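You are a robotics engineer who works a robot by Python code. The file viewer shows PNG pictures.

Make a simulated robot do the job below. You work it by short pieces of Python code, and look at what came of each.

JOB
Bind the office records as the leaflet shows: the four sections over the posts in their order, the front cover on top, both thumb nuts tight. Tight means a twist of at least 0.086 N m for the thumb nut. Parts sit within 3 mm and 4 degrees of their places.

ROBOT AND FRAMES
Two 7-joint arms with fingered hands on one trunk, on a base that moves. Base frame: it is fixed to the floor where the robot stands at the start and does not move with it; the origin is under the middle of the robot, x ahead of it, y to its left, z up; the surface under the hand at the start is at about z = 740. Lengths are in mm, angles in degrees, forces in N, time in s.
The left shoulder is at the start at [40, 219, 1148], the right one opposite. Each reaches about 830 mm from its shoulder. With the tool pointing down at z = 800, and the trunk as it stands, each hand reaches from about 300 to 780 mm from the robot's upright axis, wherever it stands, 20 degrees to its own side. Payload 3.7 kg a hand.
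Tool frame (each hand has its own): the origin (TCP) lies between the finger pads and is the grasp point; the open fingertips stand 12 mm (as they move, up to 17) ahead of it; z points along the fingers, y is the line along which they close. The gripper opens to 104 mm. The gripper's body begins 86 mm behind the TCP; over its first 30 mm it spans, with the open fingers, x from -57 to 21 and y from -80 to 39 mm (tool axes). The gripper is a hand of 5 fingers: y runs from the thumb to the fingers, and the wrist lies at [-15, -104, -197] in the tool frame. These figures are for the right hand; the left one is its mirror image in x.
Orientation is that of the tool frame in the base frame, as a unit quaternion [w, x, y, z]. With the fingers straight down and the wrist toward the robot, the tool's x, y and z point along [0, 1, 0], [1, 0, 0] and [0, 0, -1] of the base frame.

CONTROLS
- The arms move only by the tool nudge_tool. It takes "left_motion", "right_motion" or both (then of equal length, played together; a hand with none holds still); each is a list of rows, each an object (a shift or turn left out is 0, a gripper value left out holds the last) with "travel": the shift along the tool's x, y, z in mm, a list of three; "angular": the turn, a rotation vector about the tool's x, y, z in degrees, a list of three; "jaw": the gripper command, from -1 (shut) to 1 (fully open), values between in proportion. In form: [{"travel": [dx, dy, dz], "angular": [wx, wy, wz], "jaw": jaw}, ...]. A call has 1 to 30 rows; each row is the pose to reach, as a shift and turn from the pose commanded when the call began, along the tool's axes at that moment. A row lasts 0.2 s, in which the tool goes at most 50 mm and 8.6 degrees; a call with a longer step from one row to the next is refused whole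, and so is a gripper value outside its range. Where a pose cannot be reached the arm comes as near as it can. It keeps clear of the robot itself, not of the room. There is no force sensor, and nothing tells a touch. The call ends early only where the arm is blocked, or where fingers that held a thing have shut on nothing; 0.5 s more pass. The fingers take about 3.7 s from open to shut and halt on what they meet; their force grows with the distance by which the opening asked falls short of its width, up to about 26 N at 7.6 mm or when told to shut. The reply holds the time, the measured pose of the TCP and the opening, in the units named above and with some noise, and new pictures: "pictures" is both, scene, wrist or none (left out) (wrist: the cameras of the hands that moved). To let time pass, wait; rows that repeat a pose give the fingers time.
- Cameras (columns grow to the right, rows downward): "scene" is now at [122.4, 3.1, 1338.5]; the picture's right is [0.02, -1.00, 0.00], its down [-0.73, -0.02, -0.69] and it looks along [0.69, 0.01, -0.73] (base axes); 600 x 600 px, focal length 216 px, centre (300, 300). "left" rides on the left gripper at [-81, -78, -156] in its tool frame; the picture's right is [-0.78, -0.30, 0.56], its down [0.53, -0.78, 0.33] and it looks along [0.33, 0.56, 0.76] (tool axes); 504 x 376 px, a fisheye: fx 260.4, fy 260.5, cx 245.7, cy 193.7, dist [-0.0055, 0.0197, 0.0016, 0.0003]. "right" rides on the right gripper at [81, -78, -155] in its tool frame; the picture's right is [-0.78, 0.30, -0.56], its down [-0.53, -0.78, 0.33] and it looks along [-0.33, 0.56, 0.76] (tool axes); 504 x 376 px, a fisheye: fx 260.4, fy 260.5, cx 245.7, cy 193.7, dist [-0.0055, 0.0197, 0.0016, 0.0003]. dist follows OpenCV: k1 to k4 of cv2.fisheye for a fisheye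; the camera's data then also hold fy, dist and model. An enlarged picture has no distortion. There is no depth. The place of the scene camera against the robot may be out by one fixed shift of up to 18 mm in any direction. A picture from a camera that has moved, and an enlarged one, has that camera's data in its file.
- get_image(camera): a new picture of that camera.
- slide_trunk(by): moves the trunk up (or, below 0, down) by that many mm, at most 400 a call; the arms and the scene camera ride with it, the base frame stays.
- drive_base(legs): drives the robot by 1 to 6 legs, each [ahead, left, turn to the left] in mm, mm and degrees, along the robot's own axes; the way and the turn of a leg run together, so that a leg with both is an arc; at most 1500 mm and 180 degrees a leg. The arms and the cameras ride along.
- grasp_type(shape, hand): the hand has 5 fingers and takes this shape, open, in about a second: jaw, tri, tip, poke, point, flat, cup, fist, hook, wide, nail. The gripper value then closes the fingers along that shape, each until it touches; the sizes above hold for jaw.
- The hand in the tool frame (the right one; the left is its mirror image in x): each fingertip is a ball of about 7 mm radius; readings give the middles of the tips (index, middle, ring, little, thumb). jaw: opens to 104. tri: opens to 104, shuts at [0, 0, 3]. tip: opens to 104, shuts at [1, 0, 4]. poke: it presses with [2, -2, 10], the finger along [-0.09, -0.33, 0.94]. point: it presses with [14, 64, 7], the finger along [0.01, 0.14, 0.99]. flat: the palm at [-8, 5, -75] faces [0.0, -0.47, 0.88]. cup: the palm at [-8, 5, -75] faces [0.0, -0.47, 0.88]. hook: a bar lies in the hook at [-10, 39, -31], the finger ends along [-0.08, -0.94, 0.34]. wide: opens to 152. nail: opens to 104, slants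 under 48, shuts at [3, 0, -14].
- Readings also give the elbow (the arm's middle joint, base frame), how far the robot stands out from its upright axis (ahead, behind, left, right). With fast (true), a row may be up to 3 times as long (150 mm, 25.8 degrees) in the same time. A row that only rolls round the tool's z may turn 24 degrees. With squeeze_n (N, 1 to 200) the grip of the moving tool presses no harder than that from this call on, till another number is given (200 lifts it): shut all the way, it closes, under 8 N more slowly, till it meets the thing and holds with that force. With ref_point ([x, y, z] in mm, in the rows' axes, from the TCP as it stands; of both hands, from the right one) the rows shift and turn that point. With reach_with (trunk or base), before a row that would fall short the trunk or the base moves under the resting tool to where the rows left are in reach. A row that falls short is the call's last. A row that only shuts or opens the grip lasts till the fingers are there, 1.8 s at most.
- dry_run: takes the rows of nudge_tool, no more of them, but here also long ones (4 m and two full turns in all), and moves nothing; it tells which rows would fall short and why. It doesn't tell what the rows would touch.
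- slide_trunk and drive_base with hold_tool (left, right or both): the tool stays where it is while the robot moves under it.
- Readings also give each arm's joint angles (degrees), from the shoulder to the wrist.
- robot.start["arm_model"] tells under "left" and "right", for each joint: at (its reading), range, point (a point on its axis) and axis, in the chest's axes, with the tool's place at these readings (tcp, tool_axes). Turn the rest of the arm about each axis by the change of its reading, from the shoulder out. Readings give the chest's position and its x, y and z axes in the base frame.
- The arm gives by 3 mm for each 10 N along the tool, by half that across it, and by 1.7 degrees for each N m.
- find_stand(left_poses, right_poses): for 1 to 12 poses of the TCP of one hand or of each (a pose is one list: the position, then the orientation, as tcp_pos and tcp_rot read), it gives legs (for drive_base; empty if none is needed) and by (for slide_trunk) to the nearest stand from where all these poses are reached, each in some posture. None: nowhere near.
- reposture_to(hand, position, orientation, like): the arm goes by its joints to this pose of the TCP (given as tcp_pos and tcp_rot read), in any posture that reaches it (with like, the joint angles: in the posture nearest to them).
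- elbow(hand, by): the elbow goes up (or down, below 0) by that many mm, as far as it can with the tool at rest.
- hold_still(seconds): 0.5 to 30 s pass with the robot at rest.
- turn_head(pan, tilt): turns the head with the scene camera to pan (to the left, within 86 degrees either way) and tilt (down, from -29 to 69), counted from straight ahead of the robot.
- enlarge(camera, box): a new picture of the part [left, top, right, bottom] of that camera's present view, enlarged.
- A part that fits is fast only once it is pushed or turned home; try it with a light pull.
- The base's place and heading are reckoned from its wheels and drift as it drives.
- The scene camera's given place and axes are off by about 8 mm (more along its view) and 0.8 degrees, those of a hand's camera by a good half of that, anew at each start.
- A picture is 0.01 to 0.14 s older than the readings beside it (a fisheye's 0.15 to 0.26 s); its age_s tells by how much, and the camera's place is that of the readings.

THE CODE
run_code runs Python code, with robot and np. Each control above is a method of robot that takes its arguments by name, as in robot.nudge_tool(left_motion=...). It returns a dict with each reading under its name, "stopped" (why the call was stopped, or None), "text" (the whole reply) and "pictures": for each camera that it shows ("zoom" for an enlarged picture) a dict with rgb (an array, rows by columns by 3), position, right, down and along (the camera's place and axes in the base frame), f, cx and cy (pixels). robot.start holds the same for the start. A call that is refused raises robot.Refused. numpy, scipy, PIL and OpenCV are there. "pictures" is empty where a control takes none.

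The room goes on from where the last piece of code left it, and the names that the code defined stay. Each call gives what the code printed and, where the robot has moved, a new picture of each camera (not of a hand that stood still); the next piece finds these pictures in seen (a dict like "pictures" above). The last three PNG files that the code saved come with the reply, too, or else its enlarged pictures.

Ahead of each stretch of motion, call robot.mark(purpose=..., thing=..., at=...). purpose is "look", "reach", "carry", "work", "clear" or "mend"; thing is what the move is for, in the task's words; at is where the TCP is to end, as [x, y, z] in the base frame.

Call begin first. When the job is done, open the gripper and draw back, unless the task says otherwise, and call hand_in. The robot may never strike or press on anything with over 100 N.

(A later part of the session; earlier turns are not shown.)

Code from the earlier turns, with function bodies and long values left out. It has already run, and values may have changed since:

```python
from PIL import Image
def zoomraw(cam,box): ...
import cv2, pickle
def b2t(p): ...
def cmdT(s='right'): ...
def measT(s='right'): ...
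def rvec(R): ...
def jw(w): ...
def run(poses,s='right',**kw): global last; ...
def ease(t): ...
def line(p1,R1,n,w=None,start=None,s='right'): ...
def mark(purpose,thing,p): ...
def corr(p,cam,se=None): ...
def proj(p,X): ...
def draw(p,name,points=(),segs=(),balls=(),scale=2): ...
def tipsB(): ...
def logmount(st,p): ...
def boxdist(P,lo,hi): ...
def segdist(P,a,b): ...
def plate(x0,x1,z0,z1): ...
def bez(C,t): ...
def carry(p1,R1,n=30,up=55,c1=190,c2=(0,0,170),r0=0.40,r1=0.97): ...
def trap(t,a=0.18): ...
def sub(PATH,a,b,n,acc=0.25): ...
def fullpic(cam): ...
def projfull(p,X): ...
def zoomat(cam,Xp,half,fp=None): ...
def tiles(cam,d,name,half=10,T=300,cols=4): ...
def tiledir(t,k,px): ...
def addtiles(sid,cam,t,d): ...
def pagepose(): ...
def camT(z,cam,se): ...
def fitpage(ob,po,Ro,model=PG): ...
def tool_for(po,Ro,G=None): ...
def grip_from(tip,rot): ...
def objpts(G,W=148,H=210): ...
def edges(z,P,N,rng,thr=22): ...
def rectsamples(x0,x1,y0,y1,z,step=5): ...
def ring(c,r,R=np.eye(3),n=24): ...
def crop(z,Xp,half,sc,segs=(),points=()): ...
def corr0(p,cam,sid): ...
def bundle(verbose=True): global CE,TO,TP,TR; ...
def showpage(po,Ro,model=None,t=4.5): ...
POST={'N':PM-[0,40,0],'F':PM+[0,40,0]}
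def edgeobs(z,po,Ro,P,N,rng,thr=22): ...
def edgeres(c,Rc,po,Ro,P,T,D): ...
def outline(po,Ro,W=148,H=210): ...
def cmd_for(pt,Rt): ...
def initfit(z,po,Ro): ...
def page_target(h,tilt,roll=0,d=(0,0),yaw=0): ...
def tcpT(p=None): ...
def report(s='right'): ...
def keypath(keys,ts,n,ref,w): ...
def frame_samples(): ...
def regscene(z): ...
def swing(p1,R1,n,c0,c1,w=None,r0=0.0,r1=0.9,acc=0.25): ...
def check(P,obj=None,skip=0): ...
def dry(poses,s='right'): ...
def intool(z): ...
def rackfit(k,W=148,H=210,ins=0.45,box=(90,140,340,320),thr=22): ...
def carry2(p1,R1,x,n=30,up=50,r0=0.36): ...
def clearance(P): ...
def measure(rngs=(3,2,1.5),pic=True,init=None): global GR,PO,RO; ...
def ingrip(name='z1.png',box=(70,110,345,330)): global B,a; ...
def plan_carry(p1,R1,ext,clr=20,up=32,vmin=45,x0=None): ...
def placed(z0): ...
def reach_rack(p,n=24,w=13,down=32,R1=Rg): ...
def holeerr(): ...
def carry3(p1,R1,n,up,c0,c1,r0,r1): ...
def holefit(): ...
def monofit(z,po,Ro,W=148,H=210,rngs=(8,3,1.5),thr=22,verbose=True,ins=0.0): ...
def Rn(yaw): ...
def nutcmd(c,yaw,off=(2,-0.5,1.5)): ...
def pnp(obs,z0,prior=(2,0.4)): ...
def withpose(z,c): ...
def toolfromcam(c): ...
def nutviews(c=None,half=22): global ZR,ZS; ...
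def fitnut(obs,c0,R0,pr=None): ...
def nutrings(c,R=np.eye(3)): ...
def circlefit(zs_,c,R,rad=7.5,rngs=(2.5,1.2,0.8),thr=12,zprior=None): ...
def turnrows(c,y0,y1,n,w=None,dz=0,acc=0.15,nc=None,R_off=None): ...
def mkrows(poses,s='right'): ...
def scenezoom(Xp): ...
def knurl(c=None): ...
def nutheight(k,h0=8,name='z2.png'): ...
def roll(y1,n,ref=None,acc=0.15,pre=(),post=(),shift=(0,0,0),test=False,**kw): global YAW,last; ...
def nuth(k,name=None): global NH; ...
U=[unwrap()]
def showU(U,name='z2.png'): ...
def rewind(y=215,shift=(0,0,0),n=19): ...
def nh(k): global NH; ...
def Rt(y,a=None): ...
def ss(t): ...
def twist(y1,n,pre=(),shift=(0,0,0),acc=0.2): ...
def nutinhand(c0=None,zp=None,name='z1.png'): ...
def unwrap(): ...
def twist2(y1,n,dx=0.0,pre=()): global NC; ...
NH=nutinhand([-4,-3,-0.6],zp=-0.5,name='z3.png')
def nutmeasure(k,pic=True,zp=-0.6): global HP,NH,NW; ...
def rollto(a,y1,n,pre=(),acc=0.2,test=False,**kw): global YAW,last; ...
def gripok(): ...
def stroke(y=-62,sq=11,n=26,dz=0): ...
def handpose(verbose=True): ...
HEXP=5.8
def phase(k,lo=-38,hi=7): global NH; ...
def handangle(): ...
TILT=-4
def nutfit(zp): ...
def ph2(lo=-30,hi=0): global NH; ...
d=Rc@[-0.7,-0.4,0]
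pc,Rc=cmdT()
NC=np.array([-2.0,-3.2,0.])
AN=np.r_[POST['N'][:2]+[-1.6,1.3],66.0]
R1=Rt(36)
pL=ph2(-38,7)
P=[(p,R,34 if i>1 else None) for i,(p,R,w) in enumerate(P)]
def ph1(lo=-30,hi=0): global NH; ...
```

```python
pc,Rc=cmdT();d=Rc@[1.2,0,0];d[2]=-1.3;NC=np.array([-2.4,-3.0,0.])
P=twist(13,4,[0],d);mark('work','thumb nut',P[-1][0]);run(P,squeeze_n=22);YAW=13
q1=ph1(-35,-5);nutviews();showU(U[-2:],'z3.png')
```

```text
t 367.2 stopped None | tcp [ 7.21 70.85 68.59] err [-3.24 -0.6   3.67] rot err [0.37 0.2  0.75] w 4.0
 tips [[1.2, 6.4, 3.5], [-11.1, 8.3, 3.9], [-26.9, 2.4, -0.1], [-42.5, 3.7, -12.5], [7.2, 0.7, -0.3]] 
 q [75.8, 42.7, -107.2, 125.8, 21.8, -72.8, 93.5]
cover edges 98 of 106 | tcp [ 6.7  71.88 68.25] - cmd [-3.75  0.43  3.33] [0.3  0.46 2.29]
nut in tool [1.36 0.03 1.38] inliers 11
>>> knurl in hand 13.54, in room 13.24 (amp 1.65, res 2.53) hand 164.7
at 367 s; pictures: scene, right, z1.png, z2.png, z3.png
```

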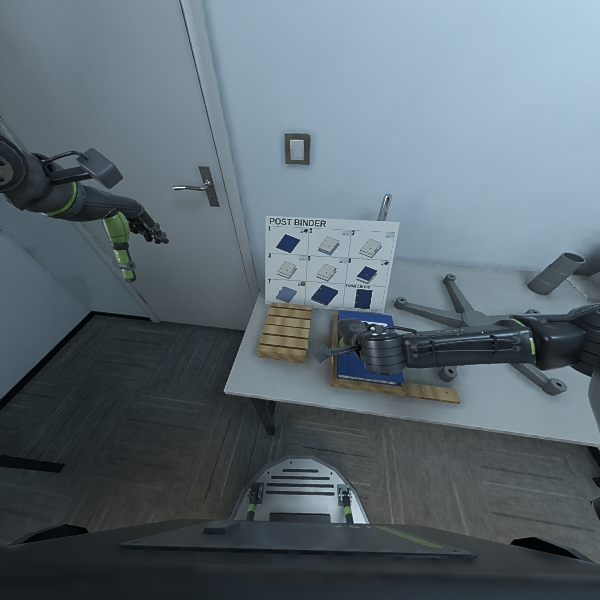

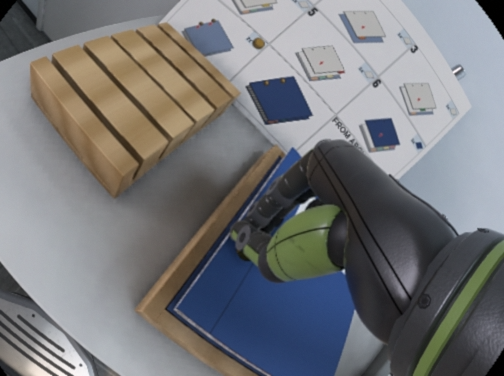

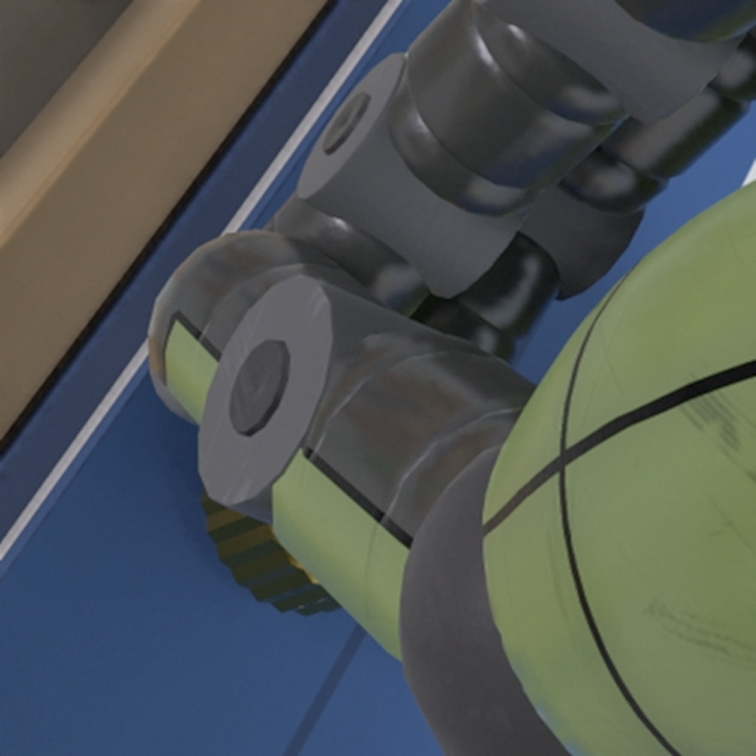

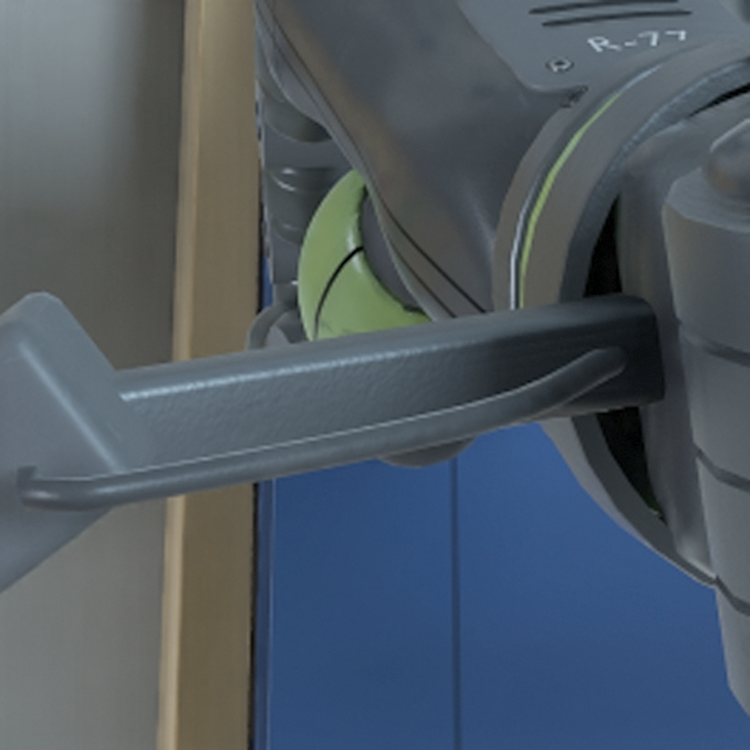

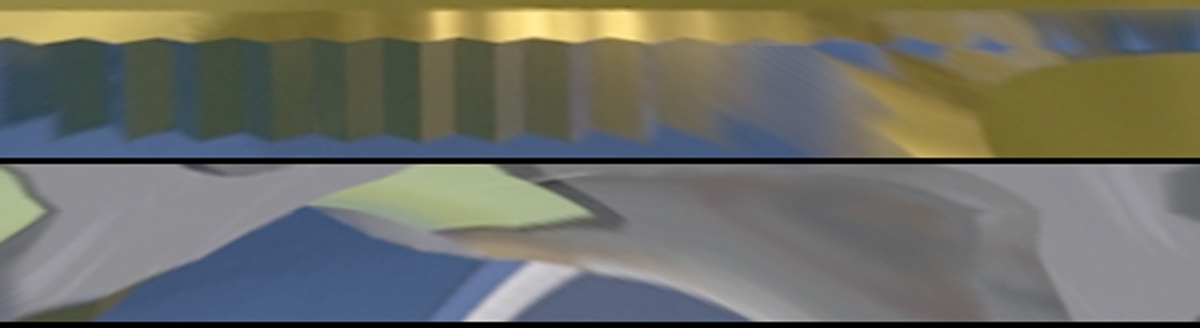

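```python
pc,Rc=cmdT();a0=pc+Rc@NC;P=[]
for i,u in enumerate([4,8.5,11.5,13,14,14.6,15]):
    t=ss(i/6);R=Rt(13+23*t,TILT*(1-t));P.append((a0+[0,0,u]-R@NC,R,None if i<1 else 36))
mark('clear','thumb nut',P[-1][0]);run(P);YAW=36
q2=ph1(-38,7);nutviews()
```

```text
t 369.1 stopped None | tcp [11.1  70.04 81.49] err [ 1.34 -0.05  1.78] rot err [ 0.31 -0.19  0.1 ] w 36.4
 tips [[5.7, 24.6, 4.4], [-10.3, 25.6, 4.3], [-26.7, 25.0, -0.2], [-42.2, 28.1, -12.0], [0.5, -26.1, 2.6]] 
 q [84.4, 48.4, -110.9, 123.6, 36.2, -51.4, 67.2]
cover edges 110 of 125 | tcp [10.83 70.17 76.76] - cmd [ 1.07  0.08 -2.96] [-0.09 -1.6  -0.18]
nut in tool [-3.31 -3.61 14.08] inliers 69
>>> knurl in hand 9.29, in room 3.45 (amp 1.09, res 0.11) hand 144.2
at 369 s; pictures: scene, right, z1.png, z2.png
```

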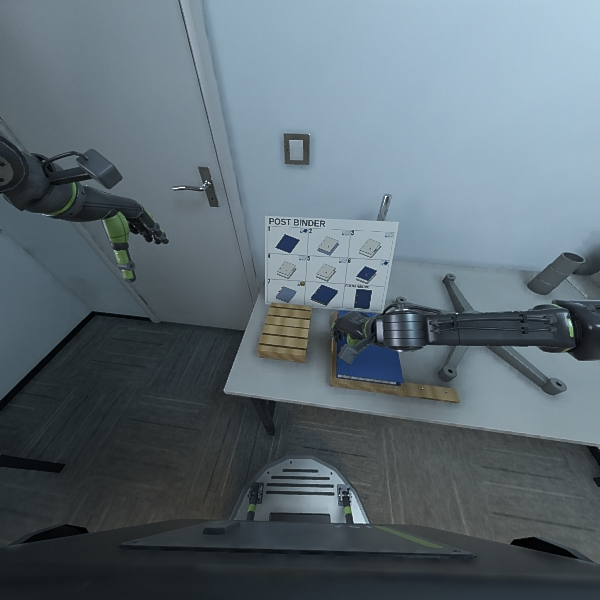

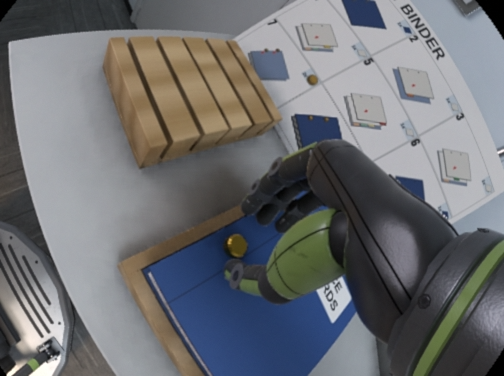

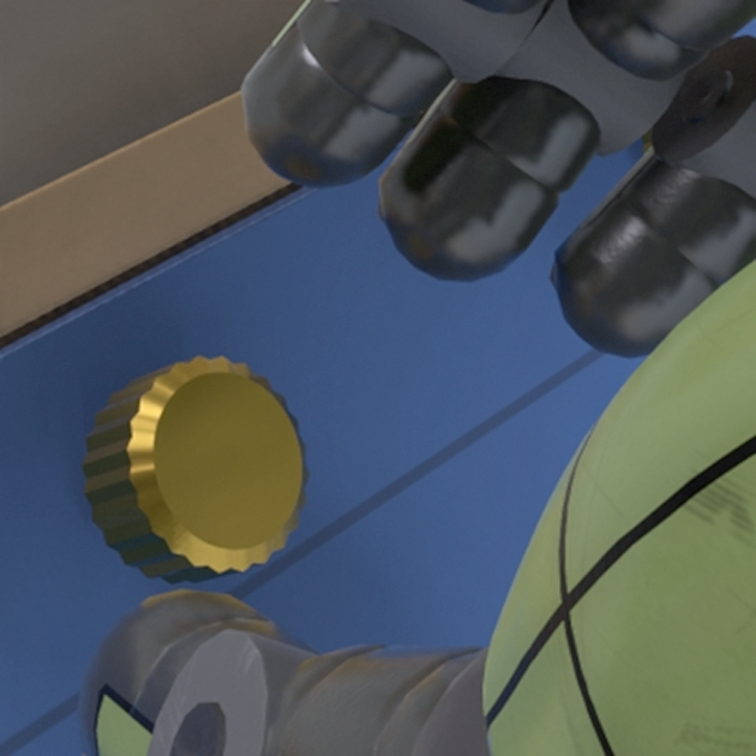

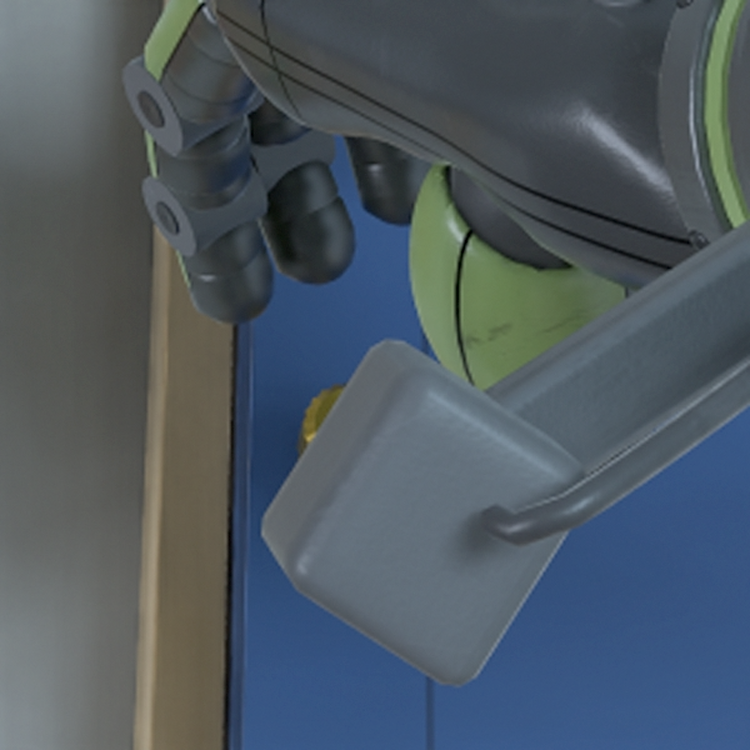

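```python
P=swing([250,20,220],Rn(60),14,[0,0,70],[-90,15,-10],w=104,r0=0.1,r1=0.95)
P[0]=(P[0][0],P[0][1],None)
check(P)
assert dry(P) is not False
mark('clear','thumb nut',P[-1][0]);run(P,squeeze_n=200)
g=lambda z,s:cv2.resize((255*(z['rgb']/255.)**0.8).astype('uint8'),None,fx=s,fy=s,interpolation=cv2.INTER_CUBIC)
Image.fromarray(g(zoomraw('scene',[320,298,420,398]),1.6)).save('z1.png')
Image.fromarray(g(zoomraw('scene',[240,200,480,440]),1.6)).save('z2.png')
for k in 'NF': nutheight(k,6,None)
```

```text
hand tr17 tr29 tr47 tr63 tr81 tr100 tr112 tr124 tr133 tr141 tr148 tr154 tr158 tr159
max step [28.45  2.43] top 220.0
every row is in reach
t 372.8 stopped None | tcp [249.94  20.49 220.99] err [-0.06  0.49  0.99] rot err [-0.12 -0.23  0.03] w 97.5
 tips [[5.5, 59.3, 3.2], [-11.5, 59.2, 4.2], [-27.6, 59.9, 1.3], [-43.0, 57.1, -19.3], [0.1, -59.1, 2.0]] 
 q [114.4, 98.0, -109.6, 121.5, 108.6, -63.8, -32.9]
frame shift px [ 0.18 -0.75] spread [3.43 1.41]
circle pts [71] median res 0.016
nut top above post top 6.23 (u off 0.70, res 0.046)
frame shift px [ 0.21 -0.74] spread [3.31 1.39]
circle pts [71] median res 0.018
nut top above post top 6.52 (u off 0.57, res 0.032)
at 375 s; pictures: scene, right, z1.png, z2.png
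```

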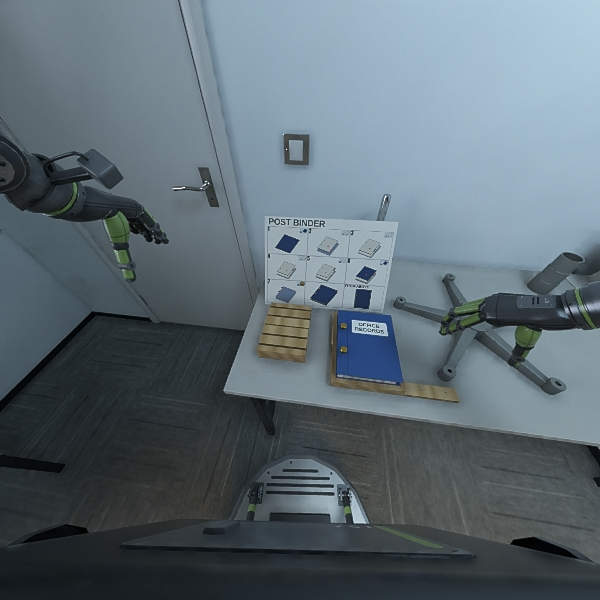

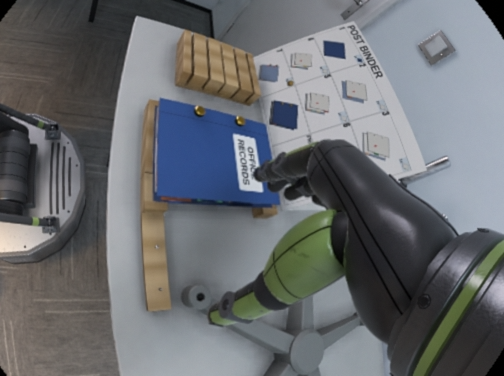

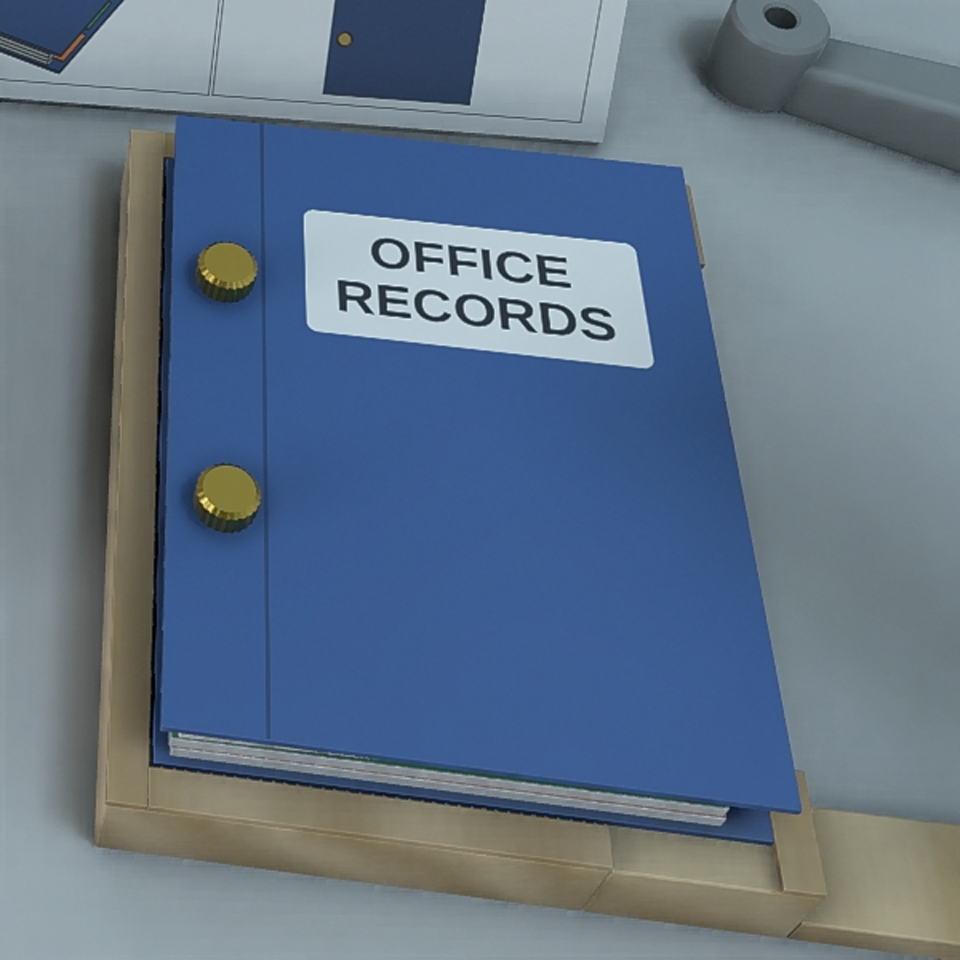

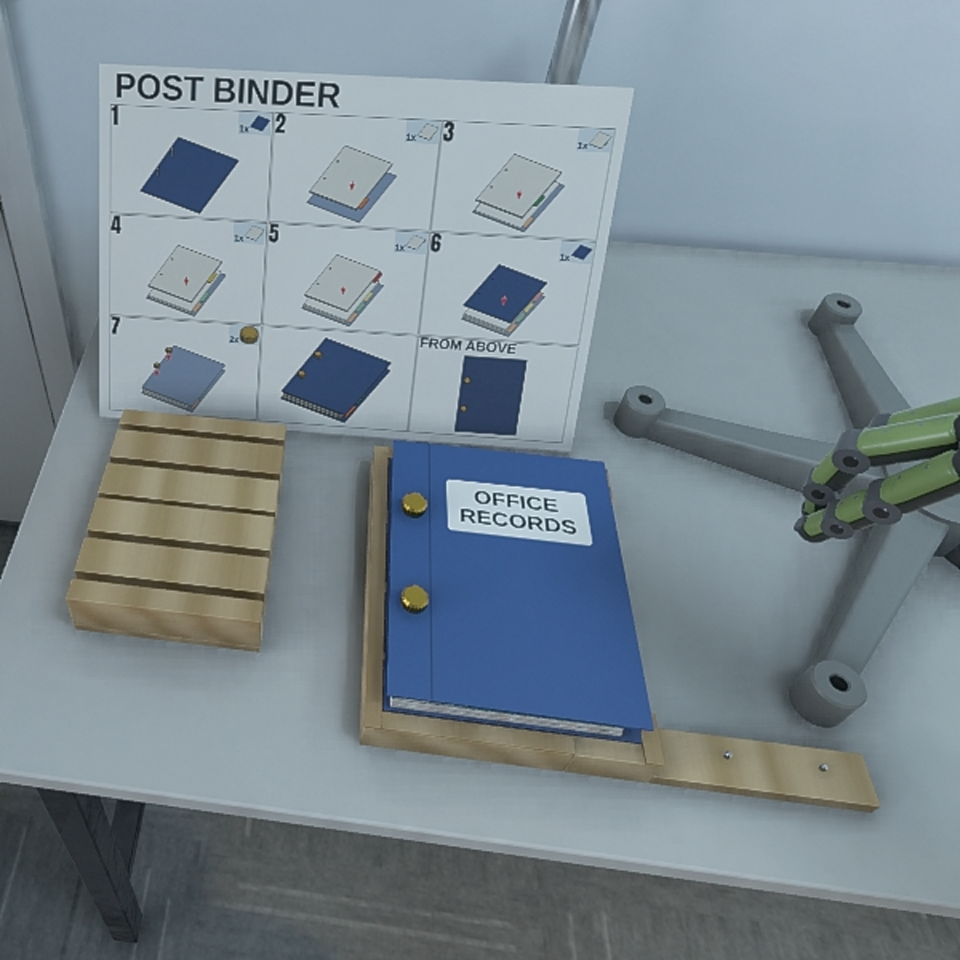

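Request:
hand_in()

```text
Handed in.
```

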